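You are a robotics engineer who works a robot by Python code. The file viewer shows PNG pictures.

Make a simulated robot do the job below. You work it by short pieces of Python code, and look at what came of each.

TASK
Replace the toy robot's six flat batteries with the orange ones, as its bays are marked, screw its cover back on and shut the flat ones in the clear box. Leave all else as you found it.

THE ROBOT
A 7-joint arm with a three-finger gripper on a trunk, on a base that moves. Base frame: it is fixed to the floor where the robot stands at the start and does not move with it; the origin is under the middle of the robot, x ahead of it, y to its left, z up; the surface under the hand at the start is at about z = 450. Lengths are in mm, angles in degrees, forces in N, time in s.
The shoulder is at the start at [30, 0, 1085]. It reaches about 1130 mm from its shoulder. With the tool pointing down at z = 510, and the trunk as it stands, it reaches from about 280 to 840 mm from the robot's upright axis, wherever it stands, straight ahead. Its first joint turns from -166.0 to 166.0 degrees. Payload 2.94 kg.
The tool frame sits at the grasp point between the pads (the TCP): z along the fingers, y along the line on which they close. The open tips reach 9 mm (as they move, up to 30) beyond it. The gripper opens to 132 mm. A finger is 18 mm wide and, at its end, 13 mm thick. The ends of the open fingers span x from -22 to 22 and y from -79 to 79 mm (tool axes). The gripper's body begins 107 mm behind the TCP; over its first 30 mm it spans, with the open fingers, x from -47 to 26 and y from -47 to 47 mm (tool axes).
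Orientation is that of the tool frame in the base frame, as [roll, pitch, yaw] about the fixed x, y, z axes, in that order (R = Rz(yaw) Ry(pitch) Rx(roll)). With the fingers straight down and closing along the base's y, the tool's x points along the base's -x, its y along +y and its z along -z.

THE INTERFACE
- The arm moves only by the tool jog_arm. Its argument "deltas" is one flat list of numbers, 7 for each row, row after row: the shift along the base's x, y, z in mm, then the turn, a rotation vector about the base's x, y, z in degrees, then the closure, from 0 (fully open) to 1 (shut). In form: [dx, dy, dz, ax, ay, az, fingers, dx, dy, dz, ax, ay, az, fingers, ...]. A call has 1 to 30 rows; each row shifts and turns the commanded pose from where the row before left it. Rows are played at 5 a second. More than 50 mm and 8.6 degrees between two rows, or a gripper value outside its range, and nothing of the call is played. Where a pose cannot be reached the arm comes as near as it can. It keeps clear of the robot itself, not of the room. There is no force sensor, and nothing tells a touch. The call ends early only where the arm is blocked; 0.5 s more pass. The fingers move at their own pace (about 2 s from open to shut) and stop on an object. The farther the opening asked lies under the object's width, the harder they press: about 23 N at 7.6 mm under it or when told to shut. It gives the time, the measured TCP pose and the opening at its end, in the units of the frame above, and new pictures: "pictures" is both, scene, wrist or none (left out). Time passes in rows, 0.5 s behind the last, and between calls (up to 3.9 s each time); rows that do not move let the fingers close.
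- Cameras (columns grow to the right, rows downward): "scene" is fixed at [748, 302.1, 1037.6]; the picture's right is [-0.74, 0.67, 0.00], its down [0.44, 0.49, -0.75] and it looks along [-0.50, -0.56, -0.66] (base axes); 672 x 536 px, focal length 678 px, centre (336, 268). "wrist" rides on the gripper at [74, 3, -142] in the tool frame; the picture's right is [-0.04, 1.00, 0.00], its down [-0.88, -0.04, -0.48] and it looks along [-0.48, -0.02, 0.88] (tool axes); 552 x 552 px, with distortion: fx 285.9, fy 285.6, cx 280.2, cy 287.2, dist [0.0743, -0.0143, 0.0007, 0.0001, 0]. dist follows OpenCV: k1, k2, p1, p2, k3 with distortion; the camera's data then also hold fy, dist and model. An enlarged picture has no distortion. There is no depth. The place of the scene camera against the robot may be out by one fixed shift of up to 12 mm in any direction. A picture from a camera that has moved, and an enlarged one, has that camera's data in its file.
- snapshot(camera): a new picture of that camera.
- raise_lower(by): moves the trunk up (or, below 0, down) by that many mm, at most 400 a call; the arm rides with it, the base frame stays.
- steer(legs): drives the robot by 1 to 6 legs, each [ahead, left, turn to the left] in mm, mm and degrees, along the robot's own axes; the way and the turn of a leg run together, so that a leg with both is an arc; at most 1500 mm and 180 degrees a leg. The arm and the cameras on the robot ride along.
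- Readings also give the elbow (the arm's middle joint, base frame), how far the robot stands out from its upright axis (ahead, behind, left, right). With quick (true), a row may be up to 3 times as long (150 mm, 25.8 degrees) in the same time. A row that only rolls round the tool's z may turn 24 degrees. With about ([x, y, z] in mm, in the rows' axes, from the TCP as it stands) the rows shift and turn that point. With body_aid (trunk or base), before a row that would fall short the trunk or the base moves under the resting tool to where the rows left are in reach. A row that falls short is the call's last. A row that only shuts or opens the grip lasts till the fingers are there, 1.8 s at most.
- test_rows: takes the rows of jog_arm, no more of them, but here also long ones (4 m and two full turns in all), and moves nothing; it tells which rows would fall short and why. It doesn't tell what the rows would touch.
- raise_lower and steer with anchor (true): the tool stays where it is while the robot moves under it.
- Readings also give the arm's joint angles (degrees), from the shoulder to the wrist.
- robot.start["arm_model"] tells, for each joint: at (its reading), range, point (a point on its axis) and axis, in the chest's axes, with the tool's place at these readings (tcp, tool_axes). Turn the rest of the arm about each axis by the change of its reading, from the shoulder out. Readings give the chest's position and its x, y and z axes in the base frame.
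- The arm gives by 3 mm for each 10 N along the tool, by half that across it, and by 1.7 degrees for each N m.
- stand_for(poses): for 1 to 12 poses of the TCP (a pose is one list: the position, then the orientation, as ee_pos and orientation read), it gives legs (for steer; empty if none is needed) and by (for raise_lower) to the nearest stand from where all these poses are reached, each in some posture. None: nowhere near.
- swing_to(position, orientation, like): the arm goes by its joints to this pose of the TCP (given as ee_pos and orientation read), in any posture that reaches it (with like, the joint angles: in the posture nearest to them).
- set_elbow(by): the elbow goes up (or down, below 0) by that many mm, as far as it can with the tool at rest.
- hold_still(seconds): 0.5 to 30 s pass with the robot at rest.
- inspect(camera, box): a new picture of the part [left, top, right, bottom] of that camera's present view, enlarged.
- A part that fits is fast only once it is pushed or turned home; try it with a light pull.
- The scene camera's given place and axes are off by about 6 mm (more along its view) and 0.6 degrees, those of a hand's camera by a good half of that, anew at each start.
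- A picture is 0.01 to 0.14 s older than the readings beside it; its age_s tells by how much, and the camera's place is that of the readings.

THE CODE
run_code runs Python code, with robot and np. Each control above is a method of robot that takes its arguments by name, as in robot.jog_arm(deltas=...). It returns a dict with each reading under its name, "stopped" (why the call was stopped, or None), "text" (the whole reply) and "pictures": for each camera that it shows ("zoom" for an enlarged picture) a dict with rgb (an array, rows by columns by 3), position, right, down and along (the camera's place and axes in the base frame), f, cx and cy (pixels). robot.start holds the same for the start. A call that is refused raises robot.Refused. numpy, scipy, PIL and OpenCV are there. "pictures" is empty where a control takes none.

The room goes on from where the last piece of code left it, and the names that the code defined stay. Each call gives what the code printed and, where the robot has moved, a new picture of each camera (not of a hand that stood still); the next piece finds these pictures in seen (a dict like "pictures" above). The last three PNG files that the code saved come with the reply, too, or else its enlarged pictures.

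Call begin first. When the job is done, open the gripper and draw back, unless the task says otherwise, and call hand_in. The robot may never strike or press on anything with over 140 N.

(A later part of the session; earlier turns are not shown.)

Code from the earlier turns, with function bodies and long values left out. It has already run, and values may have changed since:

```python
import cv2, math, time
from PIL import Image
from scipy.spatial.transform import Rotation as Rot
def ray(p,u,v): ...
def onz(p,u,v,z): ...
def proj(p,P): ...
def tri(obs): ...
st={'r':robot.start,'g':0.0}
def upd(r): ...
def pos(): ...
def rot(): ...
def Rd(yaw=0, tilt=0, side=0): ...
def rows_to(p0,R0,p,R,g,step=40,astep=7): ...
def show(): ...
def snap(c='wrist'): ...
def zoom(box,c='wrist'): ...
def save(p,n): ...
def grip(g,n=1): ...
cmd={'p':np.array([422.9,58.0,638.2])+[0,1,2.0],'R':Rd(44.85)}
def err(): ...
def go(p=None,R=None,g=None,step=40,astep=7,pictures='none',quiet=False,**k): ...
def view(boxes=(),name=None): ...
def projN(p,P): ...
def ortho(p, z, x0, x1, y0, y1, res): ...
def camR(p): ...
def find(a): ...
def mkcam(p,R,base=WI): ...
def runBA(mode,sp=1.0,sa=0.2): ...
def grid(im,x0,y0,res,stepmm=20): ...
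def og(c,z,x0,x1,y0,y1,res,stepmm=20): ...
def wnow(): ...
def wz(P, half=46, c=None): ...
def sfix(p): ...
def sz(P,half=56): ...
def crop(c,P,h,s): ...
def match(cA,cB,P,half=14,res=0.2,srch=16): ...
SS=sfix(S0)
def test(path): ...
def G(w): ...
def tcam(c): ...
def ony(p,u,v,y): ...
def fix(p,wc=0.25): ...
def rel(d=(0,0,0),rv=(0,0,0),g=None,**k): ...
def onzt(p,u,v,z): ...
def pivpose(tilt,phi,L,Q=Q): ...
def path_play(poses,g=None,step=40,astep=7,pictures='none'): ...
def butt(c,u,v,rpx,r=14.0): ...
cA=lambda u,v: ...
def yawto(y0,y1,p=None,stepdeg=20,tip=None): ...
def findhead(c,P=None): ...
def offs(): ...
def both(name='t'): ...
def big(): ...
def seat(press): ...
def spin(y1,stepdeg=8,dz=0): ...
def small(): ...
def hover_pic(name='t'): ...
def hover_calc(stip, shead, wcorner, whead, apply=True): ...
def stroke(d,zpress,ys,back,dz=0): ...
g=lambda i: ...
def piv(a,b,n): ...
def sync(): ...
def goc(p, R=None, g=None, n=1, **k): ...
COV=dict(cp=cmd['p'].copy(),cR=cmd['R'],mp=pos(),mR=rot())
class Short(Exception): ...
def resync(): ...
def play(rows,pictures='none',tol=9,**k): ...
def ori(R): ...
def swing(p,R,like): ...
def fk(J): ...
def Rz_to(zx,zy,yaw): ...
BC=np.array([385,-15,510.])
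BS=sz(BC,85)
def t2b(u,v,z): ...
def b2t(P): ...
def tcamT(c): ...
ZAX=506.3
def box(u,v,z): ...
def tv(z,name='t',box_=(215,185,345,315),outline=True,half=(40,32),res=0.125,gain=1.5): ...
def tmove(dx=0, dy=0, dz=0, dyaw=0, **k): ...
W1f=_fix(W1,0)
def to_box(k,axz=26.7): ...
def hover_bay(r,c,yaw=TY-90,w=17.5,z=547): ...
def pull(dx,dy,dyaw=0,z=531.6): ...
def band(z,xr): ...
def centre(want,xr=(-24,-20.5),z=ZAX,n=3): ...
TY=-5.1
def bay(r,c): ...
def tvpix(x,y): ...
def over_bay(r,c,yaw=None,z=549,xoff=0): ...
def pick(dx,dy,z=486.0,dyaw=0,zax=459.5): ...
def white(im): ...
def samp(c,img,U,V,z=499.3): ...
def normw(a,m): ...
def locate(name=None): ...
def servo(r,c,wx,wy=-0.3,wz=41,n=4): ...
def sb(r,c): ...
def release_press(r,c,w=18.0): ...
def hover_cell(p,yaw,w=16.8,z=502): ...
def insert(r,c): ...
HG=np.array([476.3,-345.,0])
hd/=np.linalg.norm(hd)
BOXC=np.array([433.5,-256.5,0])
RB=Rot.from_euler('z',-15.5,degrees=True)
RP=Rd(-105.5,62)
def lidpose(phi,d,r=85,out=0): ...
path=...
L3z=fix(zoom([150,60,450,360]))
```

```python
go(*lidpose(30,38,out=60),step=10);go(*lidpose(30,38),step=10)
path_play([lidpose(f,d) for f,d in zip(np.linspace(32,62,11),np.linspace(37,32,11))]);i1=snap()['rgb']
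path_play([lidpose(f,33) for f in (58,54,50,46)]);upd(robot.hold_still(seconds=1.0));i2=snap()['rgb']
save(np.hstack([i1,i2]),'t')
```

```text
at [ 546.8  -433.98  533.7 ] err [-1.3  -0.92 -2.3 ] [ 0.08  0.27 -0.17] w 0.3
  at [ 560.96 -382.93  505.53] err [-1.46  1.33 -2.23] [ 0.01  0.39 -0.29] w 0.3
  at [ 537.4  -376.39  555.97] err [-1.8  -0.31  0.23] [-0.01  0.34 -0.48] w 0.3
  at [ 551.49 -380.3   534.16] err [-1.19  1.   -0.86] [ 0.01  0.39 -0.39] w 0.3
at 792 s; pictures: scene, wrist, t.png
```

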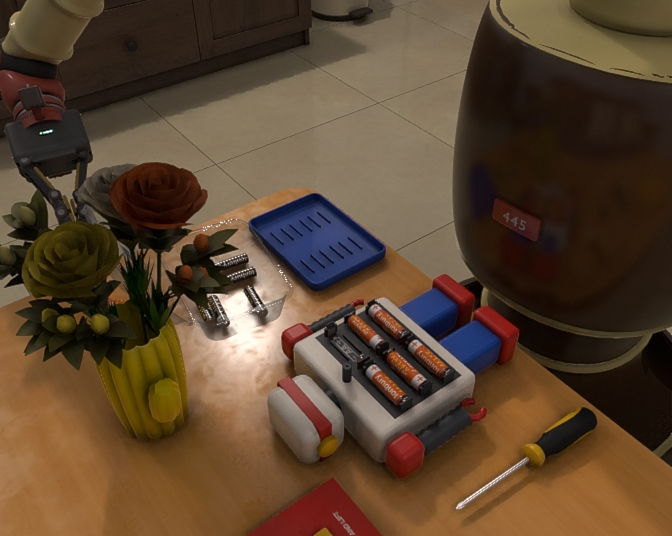

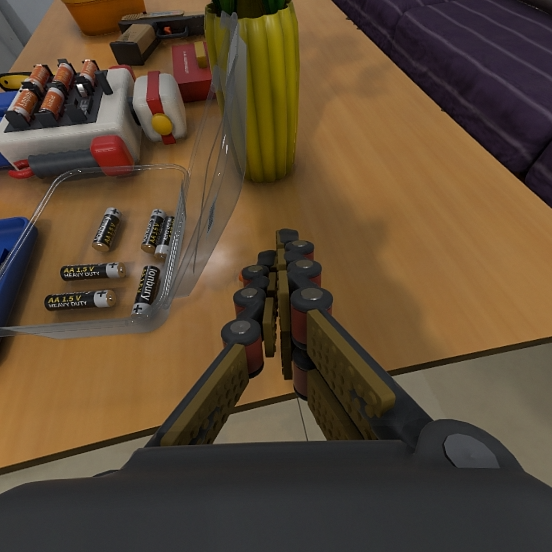

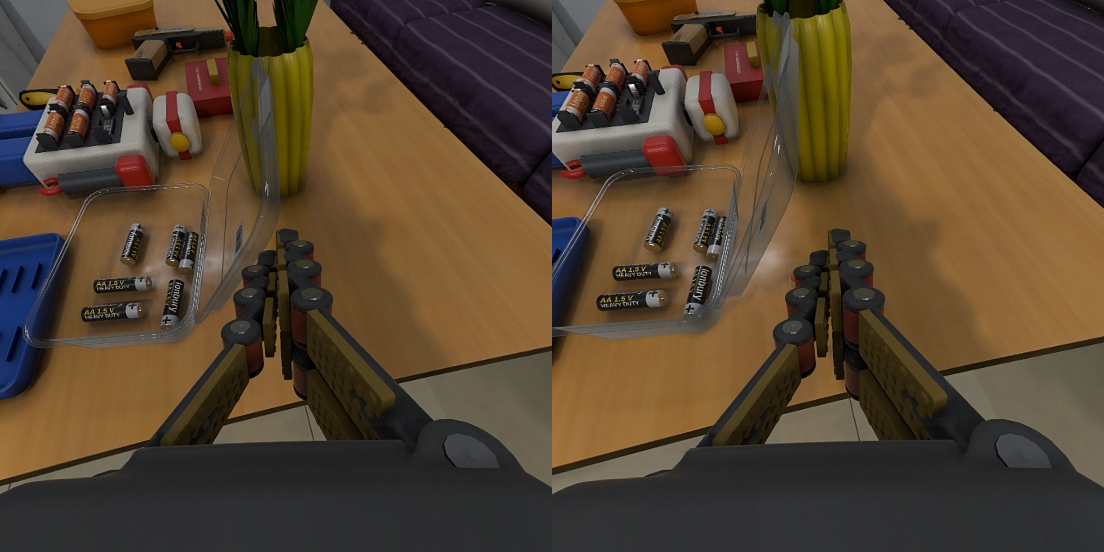

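```python
path_play([lidpose(f,31,r=80) for f in np.linspace(52,104,18)]);i1=snap()['rgb']
path_play([lidpose(f,34,r=80) for f in (100,95,90)]);go(*lidpose(90,34,r=80,out=70),step=15);upd(robot.hold_still(seconds=0.7));L4=wnow()
go([545,-470,640],Rd(-105.5,80),step=20);upd(robot.hold_still(seconds=0.7));L5=wnow()
save(np.hstack([i1,L4['rgb'],L5['rgb']]),'t')
```

```text
at [ 482.05 -361.04  581.06] err [-0.95  1.54 -1.56] [-0.02  0.3  -0.47] w 0.3
  at [ 504.48 -367.26  575.94] err [-1.38  0.36 -0.24] [ 0.1   0.36 -0.39] w 0.3
  at [ 487.96 -426.82  608.8 ] err [-2.36  1.32 -0.7 ] [ 0.1   0.36 -0.39] w 0.3
[-21.5  15.  -11.7] [-6.25  2.46 -0.16] time_s: 800.4
ee_pos: [523.5, -455.0, 628.3]
orientation: [-177.6, -73.3, 72.0]
grip_width: 0.3
joint angles: [58.9, 94.3, -0.2, 27.1, 49.9, 114.3, 43.5]
elbow: [262.2, -378.3, 886.8]
out of reach, approached as far as the arm can: row 3 (row 3: joint 6 at its end (1 is at the shoulder); short by 8.0 mm and 2.0 degrees)
joints allow a turn about the tool's z of: [120.0, -210.0]
trunk travel left (down, up): [-36.0, 504.0]
robot x, y, heading: [-1.8, -1.7, -0.0]
stands out: [544.0, 270.0, 270.0, 755.0]
chest position: [3.9, -4.4, 962.9]
chest axes: [[1.0, 0.0, -0.0042], [0.0, 1.0, 0.0048], [0.0042, -0.0048, 1.0]]
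Traceback (most recent call last):
  File "code99", line 4, in <module>
    go([545,-470,640],Rd(-105.5,80),step=20);upd(robot.hold_still(seconds=0.7));L5=wnow()
    ~~^^^^^^^^^^^^^^^^^^^^^^^^^^^^^^^^^^^^^^
  File "code6", line 21, in go
    r=play(rows_to(cmd['p'],cmd['R'],p,R,st['g'],step,astep),pictures,**k)
  File "code52", line 14, in play
    print(e,ea,r['text']);resync();raise Short()
                                   ^^^^^^^^^^^^^
Short
at 800 s; pictures: scene, wrist
```

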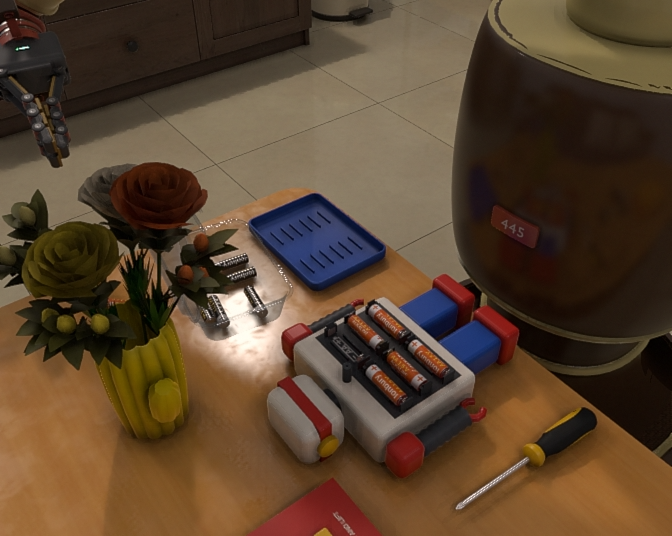

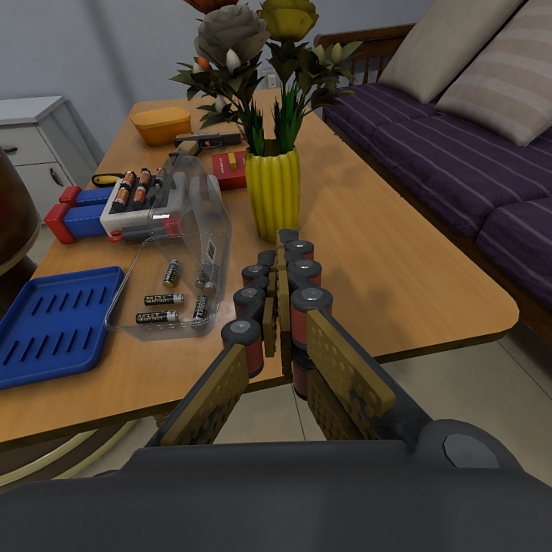

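```python
upd(robot.hold_still(seconds=0.5));F1=fix(zoom([160,0,320,160]))
go([530,-460,650],Rd(-105.5,30));go([530,-460,660],Rd(-105.5));go([540,-430,690],Rd(0));go([550,-400,740],Rd(75));upd(robot.hold_still(seconds=0.7));show();F2=wnow();F2z=fix(zoom([170,290,330,450]))
save(np.hstack([cv2.convertScaleAbs(F1['rgb'],alpha=1.6),cv2.convertScaleAbs(F2z['rgb'],alpha=1.6)]),'t')
```

```text
at [ 530. -460.  650.] err [0.1 0.2 0.6] [ 0.22 -0.33  0.05] w 0.3
  at [ 530. -460.  660.] err [2.1 1.1 0.5] [ 0.14 -0.25  0.1 ] w 0.3
  at [ 540. -430.  690.] err [-0.8  1.9  1.9] [0.4 0.4 0.4] w 0.3
  at [ 550. -400.  740.] err [-0.2  0.8  0.2] [-0.14  0.66  0.5 ] w 0.3
t 811.2 pos [549.8, -398.9, 741.3] ori [179.5, -0.4, -104.7] w 0.3 J [37.4, 31.2, 22.5, 79.0, -0.6, 47.4, -112.1]
at 811 s; pictures: scene, wrist, t.png
```

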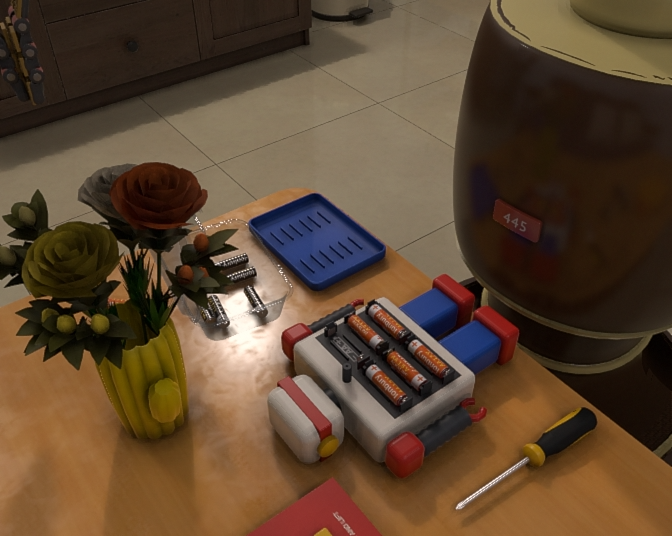

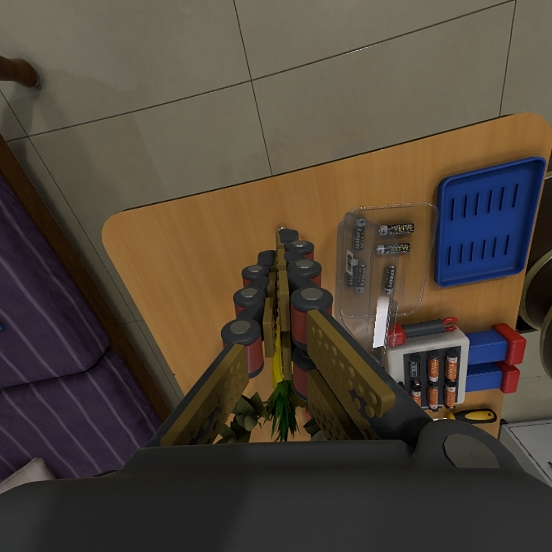

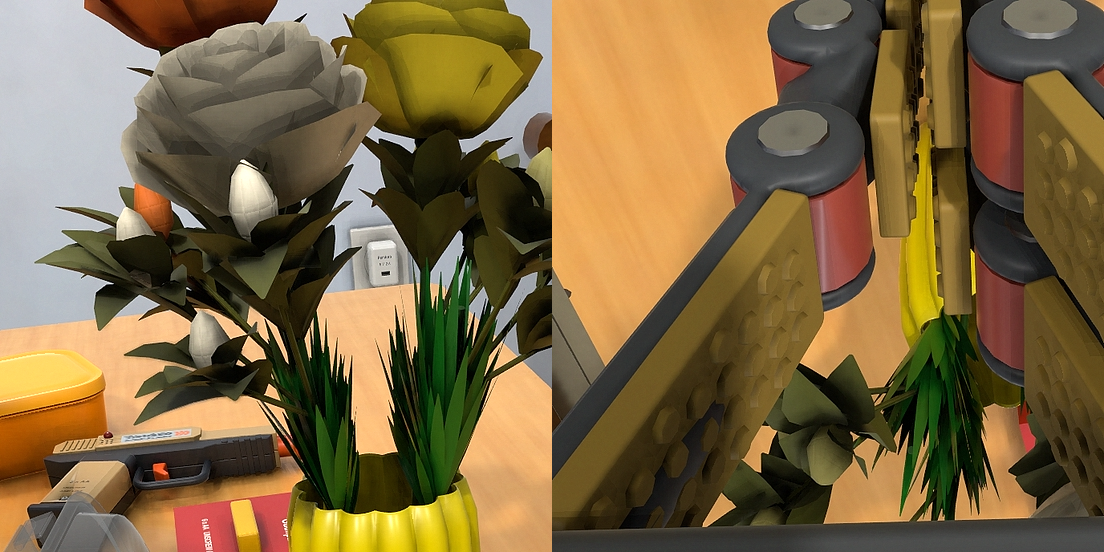

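```python
for a in [(253,200),(133,225),(205,335)]:
    best=sorted([(tri([(F1,*a),(W1f,*b)])[1][0],b,tri([(F1,*a),(W1f,*b)])[0]) for b in [(350,409),(325,398),(316,437)]],key=lambda x:x[0]);print(a,best[0])
go([545,-345,800],Rd(-60),g=G(110));upd(robot.hold_still(seconds=0.7));show();F3=wnow()
go([540,-370,800],Rd(0));upd(robot.hold_still(seconds=0.7));F4=wnow()
save(np.hstack([cv2.convertScaleAbs(og(c,680,470,680,-340,-130,0.4),alpha=1.4) for c in (F3,F4)]),'o1')
```

```text
(253, 200) (2.68, (316, 437), array([ 550.47, -219.93,  692.23]))
(133, 225) (2.12, (350, 409), array([ 518.39, -186.55,  685.84]))
(205, 335) (1.65, (325, 398), array([ 532.43, -206.66,  659.68]))
  at [ 545. -345.  800.] err [ 0.9 -1.4  1.9] [ 0.27 -0.07 -0.  ] w 109.9
t 816.3 pos [546.2, -346.5, 801.7] ori [179.7, -0.5, 120.1] w 109.9 J [34.0, 22.5, 22.8, 84.6, 0.5, 50.1, 25.5]
  at [ 540. -370.  800.] err [ 0.1 -0.5  1. ] [0.6 0.2 0.3] w 109.9
at 819 s; pictures: scene, wrist, o1.png
```

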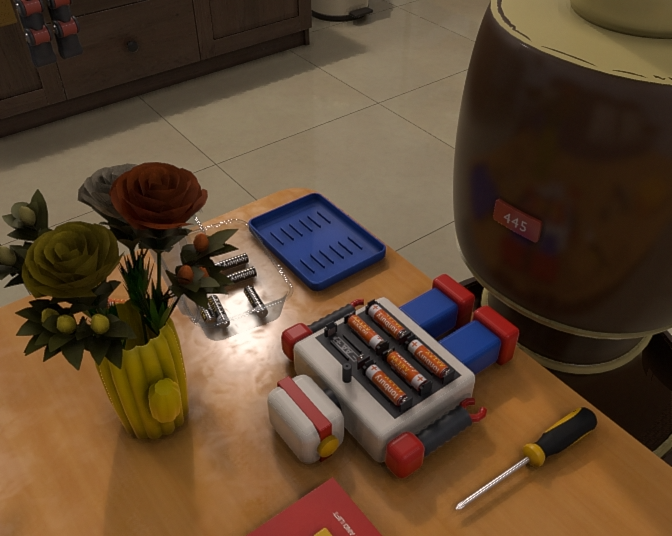

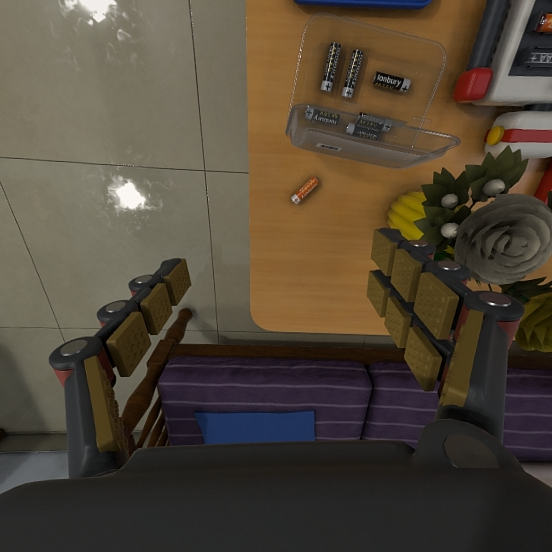

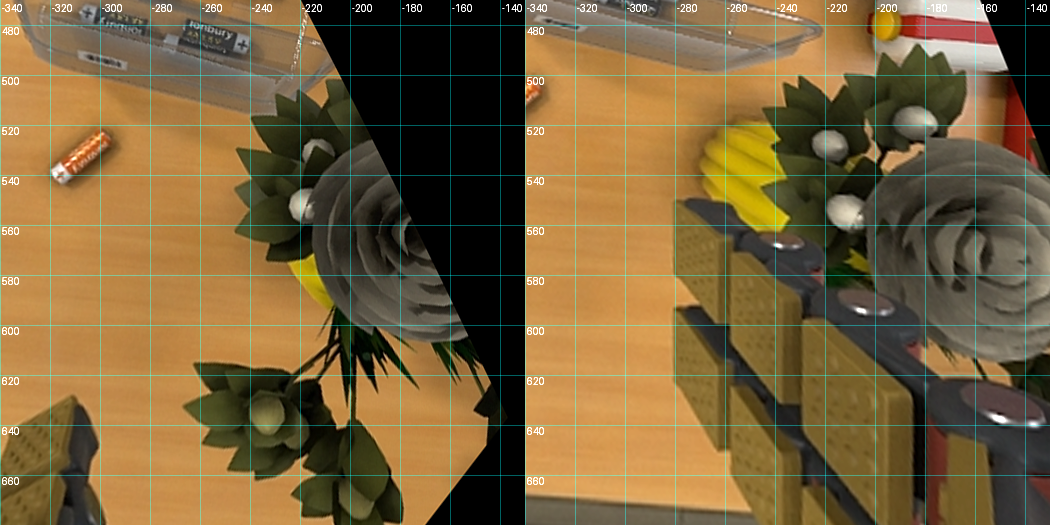

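```python
go([560,-370,760],Rd(70),g=G(22));go([565,-355,700],Rd(131));go([560,-340,560],step=25);goc([550.7,-325.8,505],step=12);upd(robot.hold_still(seconds=0.7));show();tv(457,half=(40,40),box_=(195,165,365,335))
```

```text
at [ 560. -370.  760.] err [-0.2 -2.1  0.6] [-0.18  0.38  0.2 ] w 21.8
  at [ 565. -355.  700.] err [-0.1  0.1  0.4] [-0.28  0.02  0.1 ] w 22.2
  at [ 560. -340.  560.] err [ 2.   2.2 -0.3] [-0.28  0.02 -0.  ] w 22.2
  goc [ 550.7 -325.8  505. ] read-tgt [-0.8 -0.6  2.2] rot err [-0.28  0.02 -0.  ] w 22.2
t 828.3 pos [549.9, -326.4, 507.0] ori [179.8, -0.2, -49.0] w 22.2 J [32.0, 46.0, 33.0, 74.5, -0.4, 26.2, -162.8]
  tv: tcp [ 550.65 -326.16  507.13] plane at tool z 50.1 w 22.2
at 828 s; pictures: scene, wrist, t.png
```

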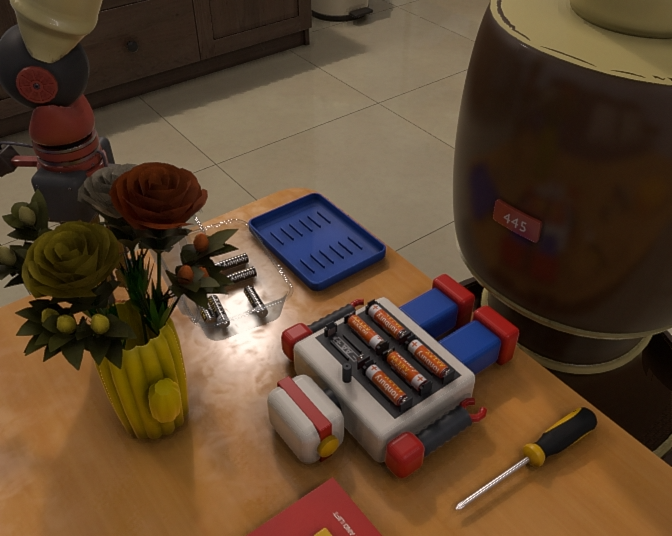

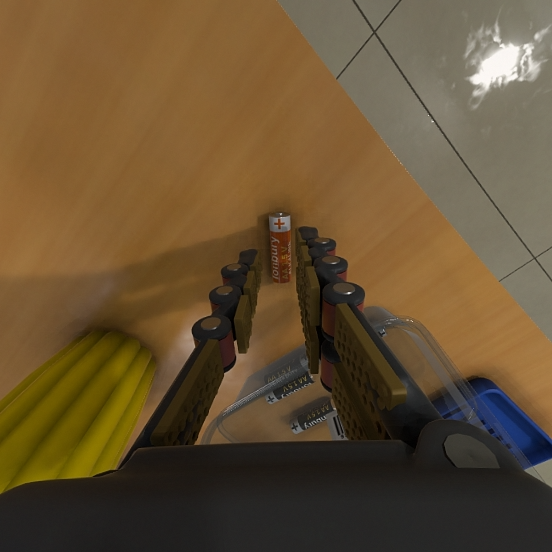

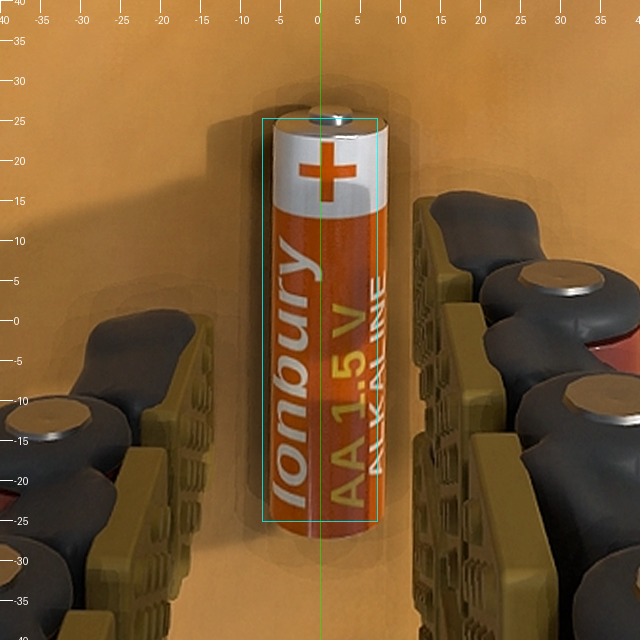

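```python
if pick(0,1.0,z=483.6,dyaw=-0.5,zax=457):
    go([560,-345,600],step=25);go([555,-365,700],step=25);go([370,-330,700],Rd(100),step=30);go([340,-250,610],Rd(85),step=30)
    upd(robot.raise_lower(by=50));cmd['p']=cmd['p']+[0,0,50];print(err())
    over_bay(2,0,yaw=TY+90,z=551);print(locate('o1')(2,0))
```

```text
at [ 548.43 -327.18  482.34] err [ 0.07  0.08 -0.44] [-0.28  0.02  0.5 ] w 22.2
  tv: tcp [ 549.26 -326.53  483.68] plane at tool z 26.7 w 22.2
w 13.9 at 482.0
  at [ 548.43 -327.18  524.34] err [1.37 1.08 0.06] [-0.07  0.08  0.1 ] w 13.9
  tv: tcp [ 549.44 -326.78  525.82] plane at tool z 27.9 w 13.9
held 13.9
  at [ 560. -345.  600.] err [ 1.4  0.1 -0.1] [-0.07  0.08  0.1 ] w 13.9
  at [ 555. -365.  700.] err [ 2.6 -0.4  2.7] [-0.07  0.08  0.1 ] w 13.9
  at [ 370. -330.  700.] err [ 2.2 -1.7  2. ] [-0.23  0.16  0.1 ] w 13.9
  at [ 340. -250.  610.] err [ 0.8 -0.4  0.8] [-0.17  0.42  0.3 ] w 13.9
(array([0.2, 0.2, 0.2]), array([-0.17,  0.42,  0.3 ]))
  goc [412.69 -53.51 551.  ] read-tgt [0.61 1.71 1.3 ] rot err [-0.36  0.43  0.4 ] w 13.9
[7.7, 24.4, 54.2, 98.2, -5.5, 3.4, -87.4]
  locate [ 1.58  0.47 -0.24  5.02] rms 0.161 px 23863
(array([ 0.26, -1.44, 39.92]), np.float64(-0.5047833418475011))
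at 849 s; pictures: scene, wrist, t0.png, o1.png
```

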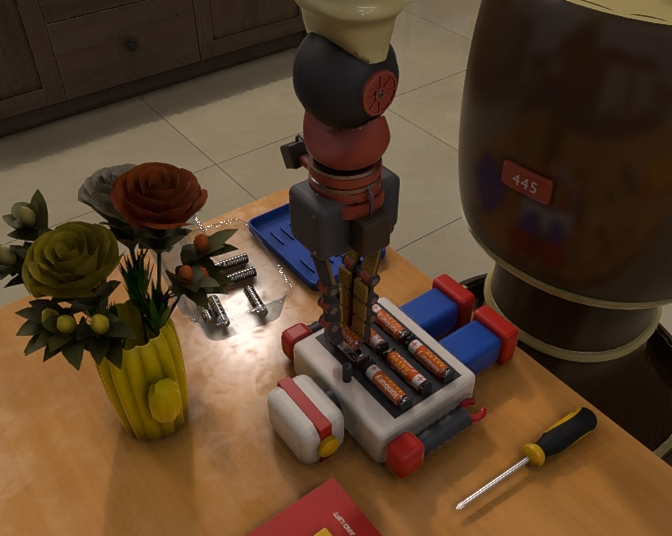

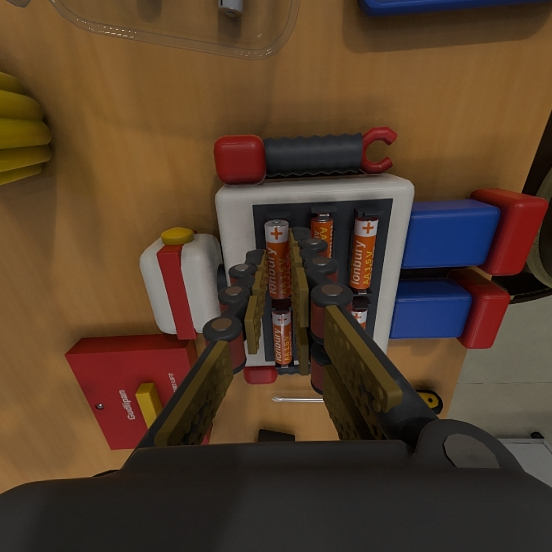

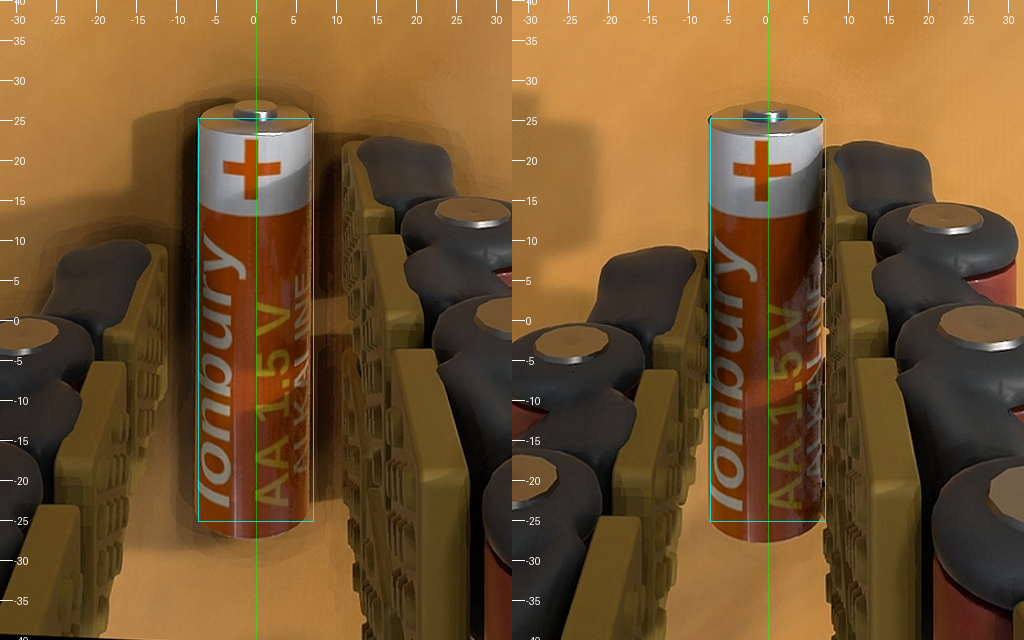

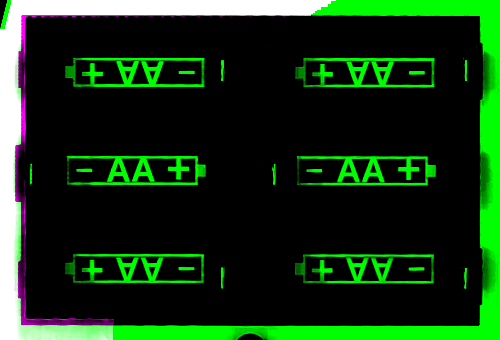

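```python
tmove(0,0,548-pos()[2],step=3);upd(robot.hold_still(seconds=0.7))
tv(ZAX,'t',half=(45,72),box_=(215,165,400,350),res=0.125);save(sb(2,0),'s')
```

```text
at [412.05 -52.71 544.84] err [ 1.55 -0.29  5.26] [-0.46  0.44  0.3 ] w 13.9
  tv: tcp [414.08 -51.82 551.12] plane at tool z 44.8 w 13.9
at 850 s; pictures: scene, wrist, t.png, s.png
```

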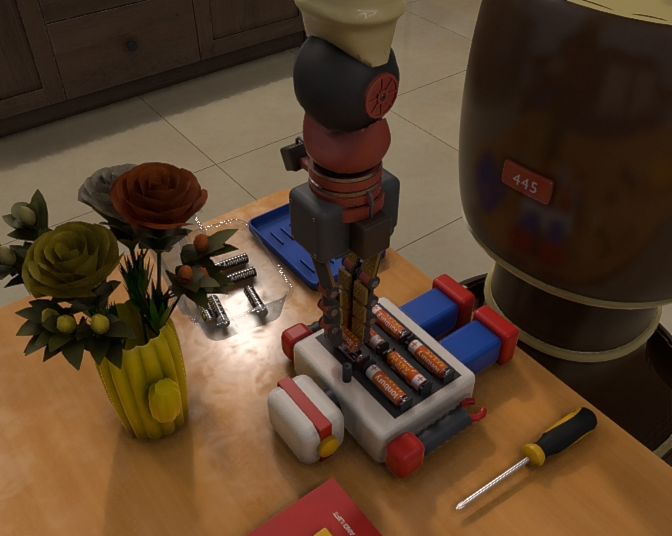

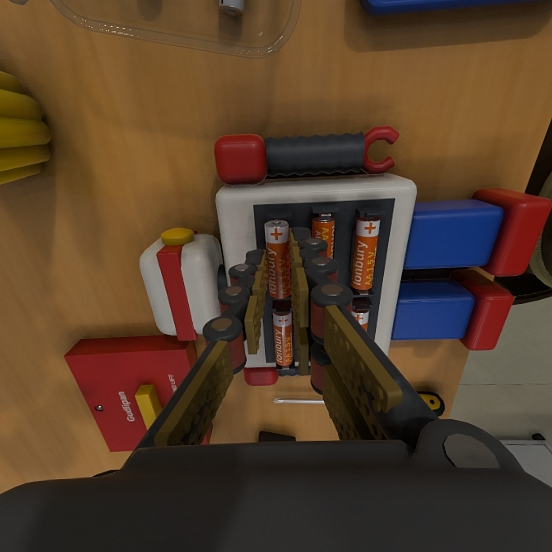

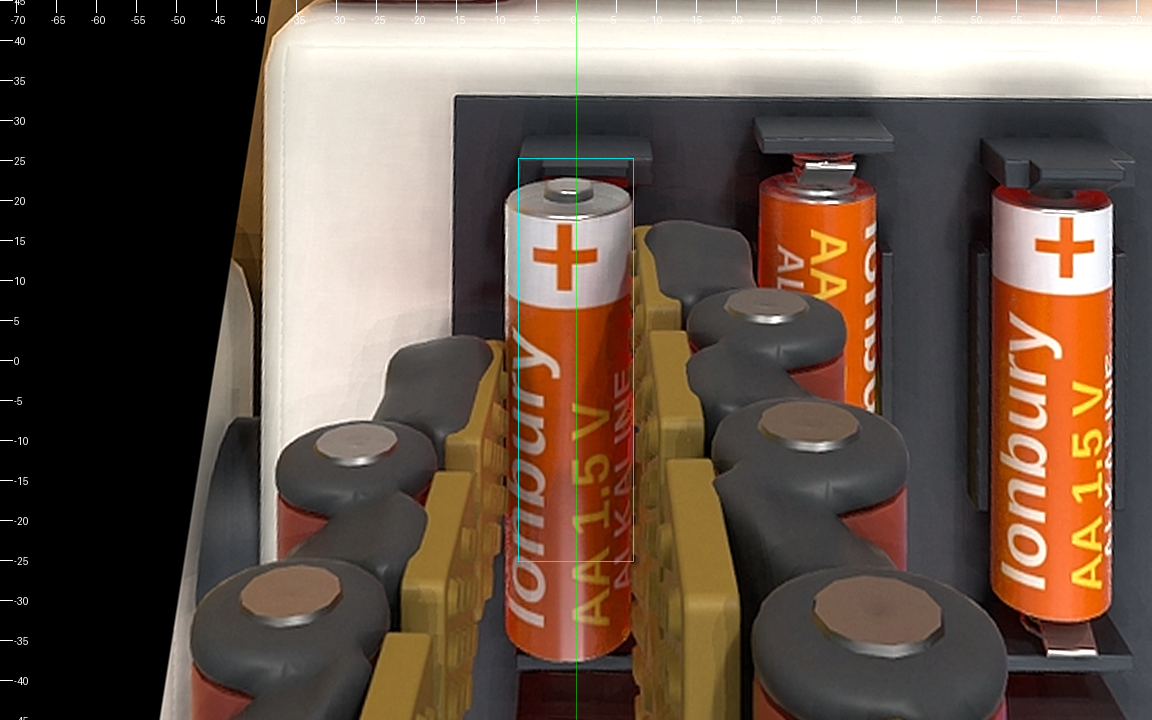

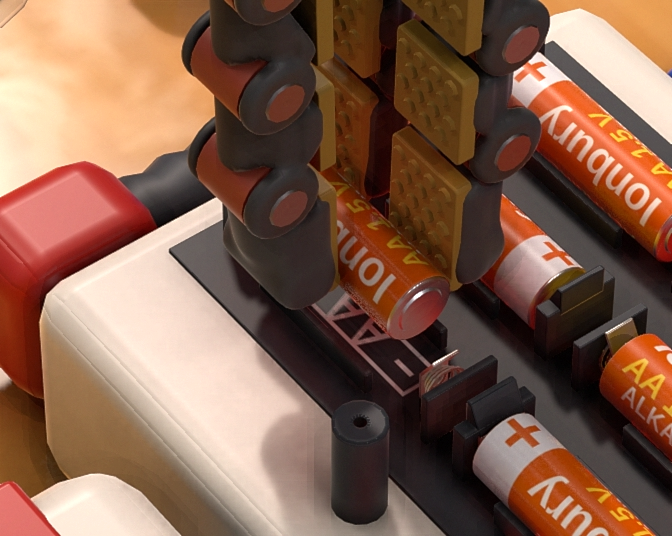

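```python
print(st['r']['text'])
tmove(-4.5,1.2,0,step=2);upd(robot.hold_still(seconds=0.7));print(err())
tv(ZAX,'t',half=(45,72),box_=(215,165,400,350),res=0.125);save(sb(2,0),'s')
```

```text
time_s: 850.3
ee_pos: [413.6, -53.0, 549.8]
orientation: [179.6, -0.4, -94.7]
grip_width: 13.9
joint angles: [7.5, 24.0, 55.3, 97.1, -7.5, 3.8, -85.3]
elbow: [348.0, -42.8, 1229.9]
trunk travel left (down, up): [-91.0, 449.0]
robot x, y, heading: [-1.8, -1.7, -0.0]
stands out: [464.0, 270.0, 270.0, 270.0]
chest position: [4.1, 0.0, 1023.2]
chest axes: [[1.0, 0.0, -0.0037], [0.0, 1.0, -0.0006], [0.0037, 0.0006, 1.0]]
  at [411.25 -48.12 544.84] err [0.15 0.12 2.66] [-0.36  0.43  0.1 ] w 14.4
(array([0.35, 0.12, 2.76]), array([-0.28,  0.23,  0.2 ]))
  tv: tcp [412.08 -47.42 546.62] plane at tool z 40.3 w 14.4
at 852 s; pictures: scene, wrist, t.png, s.png
```

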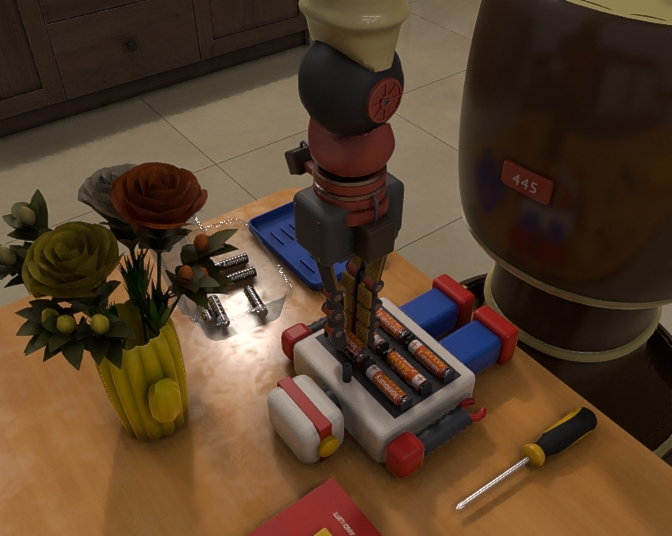

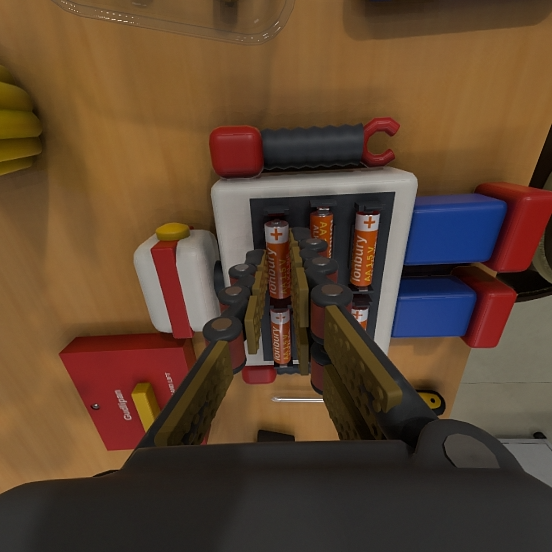

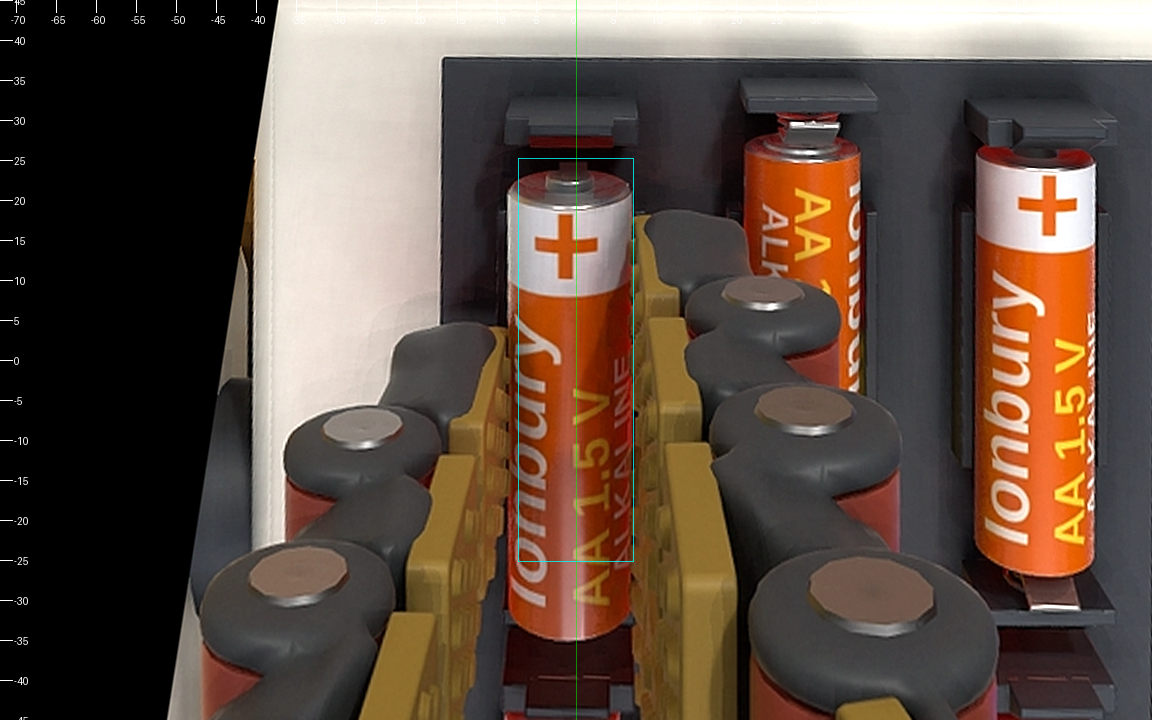

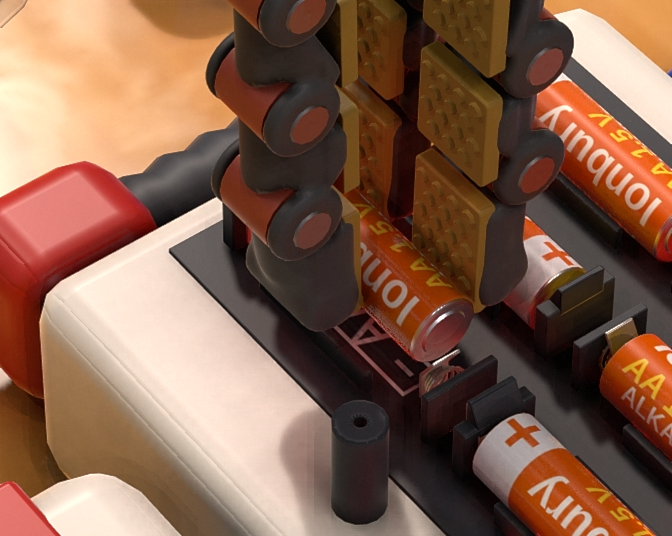

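```python
tmove(-0.4,-0.4,0,quiet=True)
if insert(2,0):
    tmove(0,0,1.5,quiet=True);release_press(2,0,17.9)
    go([440,-18,600],Rd(TY),g=G(70));upd(robot.hold_still(seconds=0.7));A1=wz(BC,110);save(og(tcamT(A1),508.5,-50,65,-75,75,0.125,10),'o1')
```

```text
at [411.69 -47.76 530.84] err [-0.59 -0.74  2.76] [-0.19  0.12  0.2 ] w 14.4
give 1.7999999999999545 z 533.6
  tv: tcp [412.81 -47.38 535.17] plane at tool z 28.9 w 14.4
open 18.1
  at [411.69 -47.76 535.64] err [-0.29 -1.14  4.46] [-0.19  0.12  0.2 ] w 0.1
pressed at 540.1 give 5.100000000000023
  at [440. -18. 600.] err [ 0.2 -0.1  2.2] [0.04 0.4  0.1 ] w 70.3
at 866 s; pictures: scene, wrist, s0.png, s.png, o1.png
```

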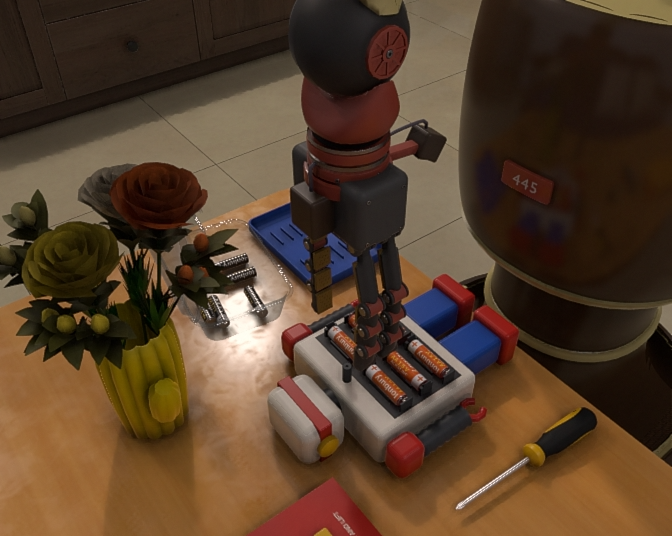

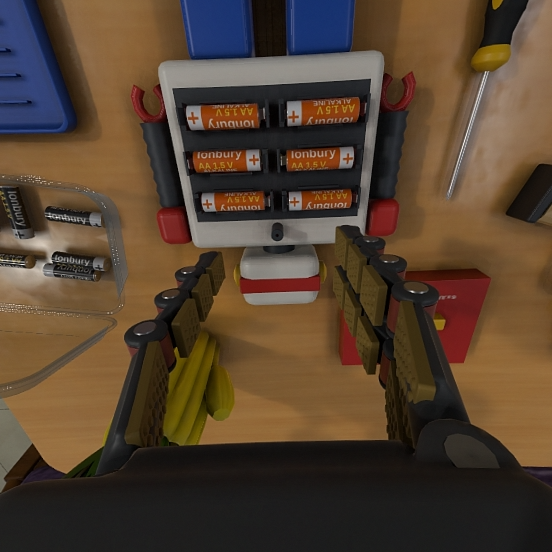

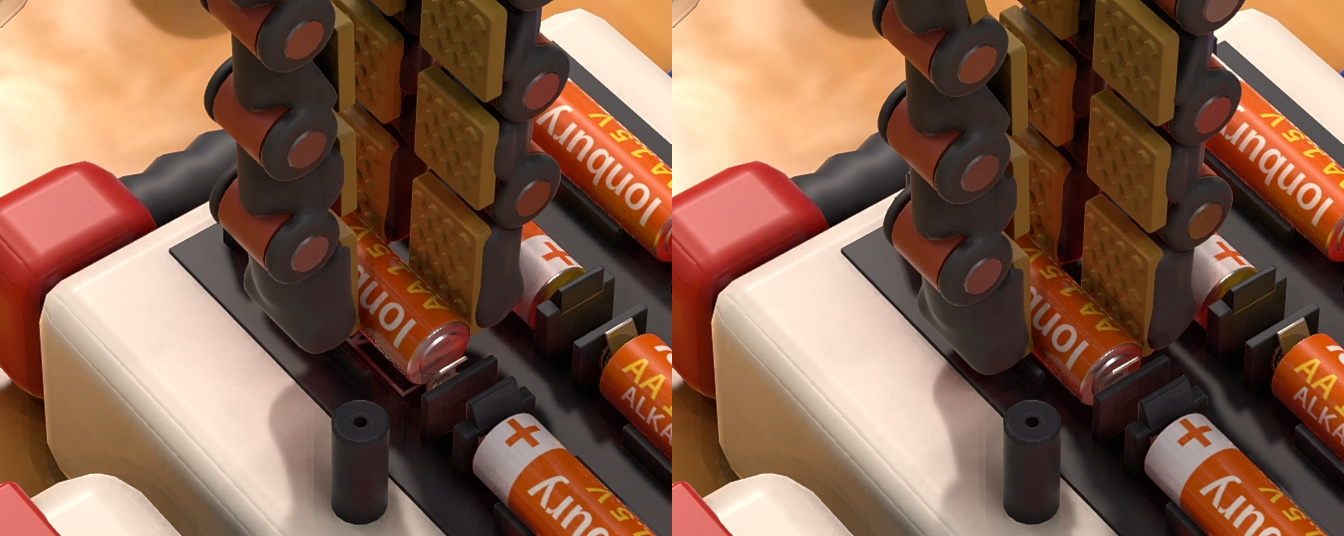

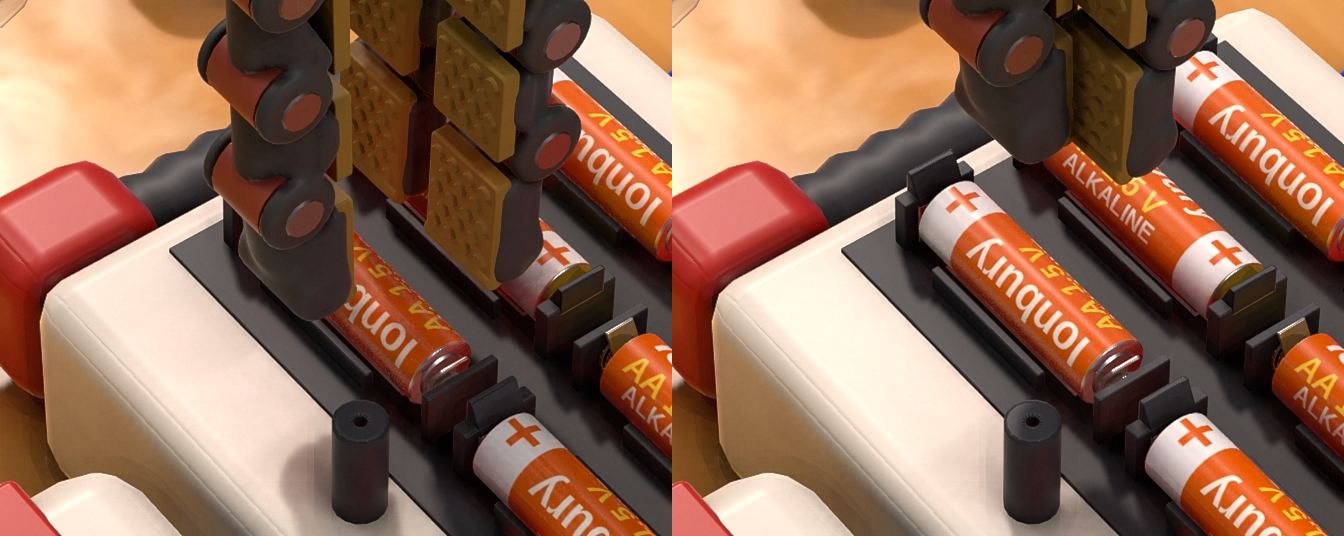

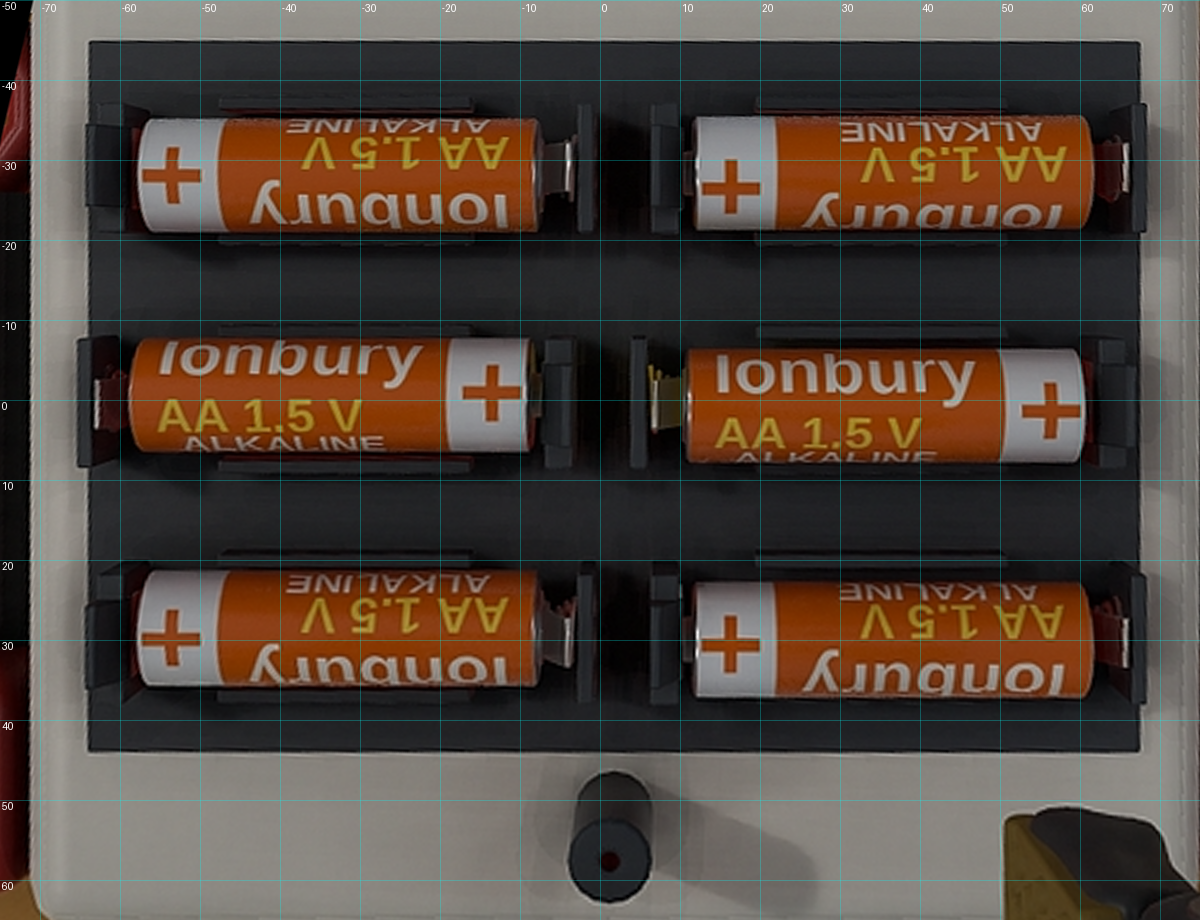

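```python
go([470,80,620],Rd(-50),g=G(36));go([568.5,112,600],Rd(-94.8));goc([568.5,112,532],step=15);upd(robot.hold_still(seconds=0.7));show()
a=sz([385,-15,510],85);save(np.hstack([BS['rgb'],a['rgb']]),'s')
tv(524.5-50.5+13.8,'t',outline=False,half=(45,32))
save(Image.fromarray(COV['img']['rgb']).resize((1104,1104),Image.BICUBIC).convert('RGB') and np.array(Image.fromarray(COV['img']['rgb']).resize((828,828),Image.BICUBIC)),'ref')
```

```text
at [470.  80. 620.] err [ 1.5 -0.4  2.4] [ 0.19 -0.23  0.2 ] w 36.5
  at [568.5 112.  600. ] err [ 1.5 -0.7  1.6] [0.31 0.08 0.4 ] w 36.5
  goc [568.5 112.  532. ] read-tgt [-0.3 -0.6  2.2] rot err [0.21 0.08 0.6 ] w 36.5
t 873.3 pos [568.2, 111.2, 534.4] ori [-179.9, -0.2, 85.8] w 36.5 J [-11.5, 40.7, 41.6, 78.9, 0.8, 18.5, 105.2]
  tv: tcp [568.68 111.75 533.46] plane at tool z 45.7 w 36.5
at 873 s; pictures: scene, wrist, s.png, t.png, ref.png
```

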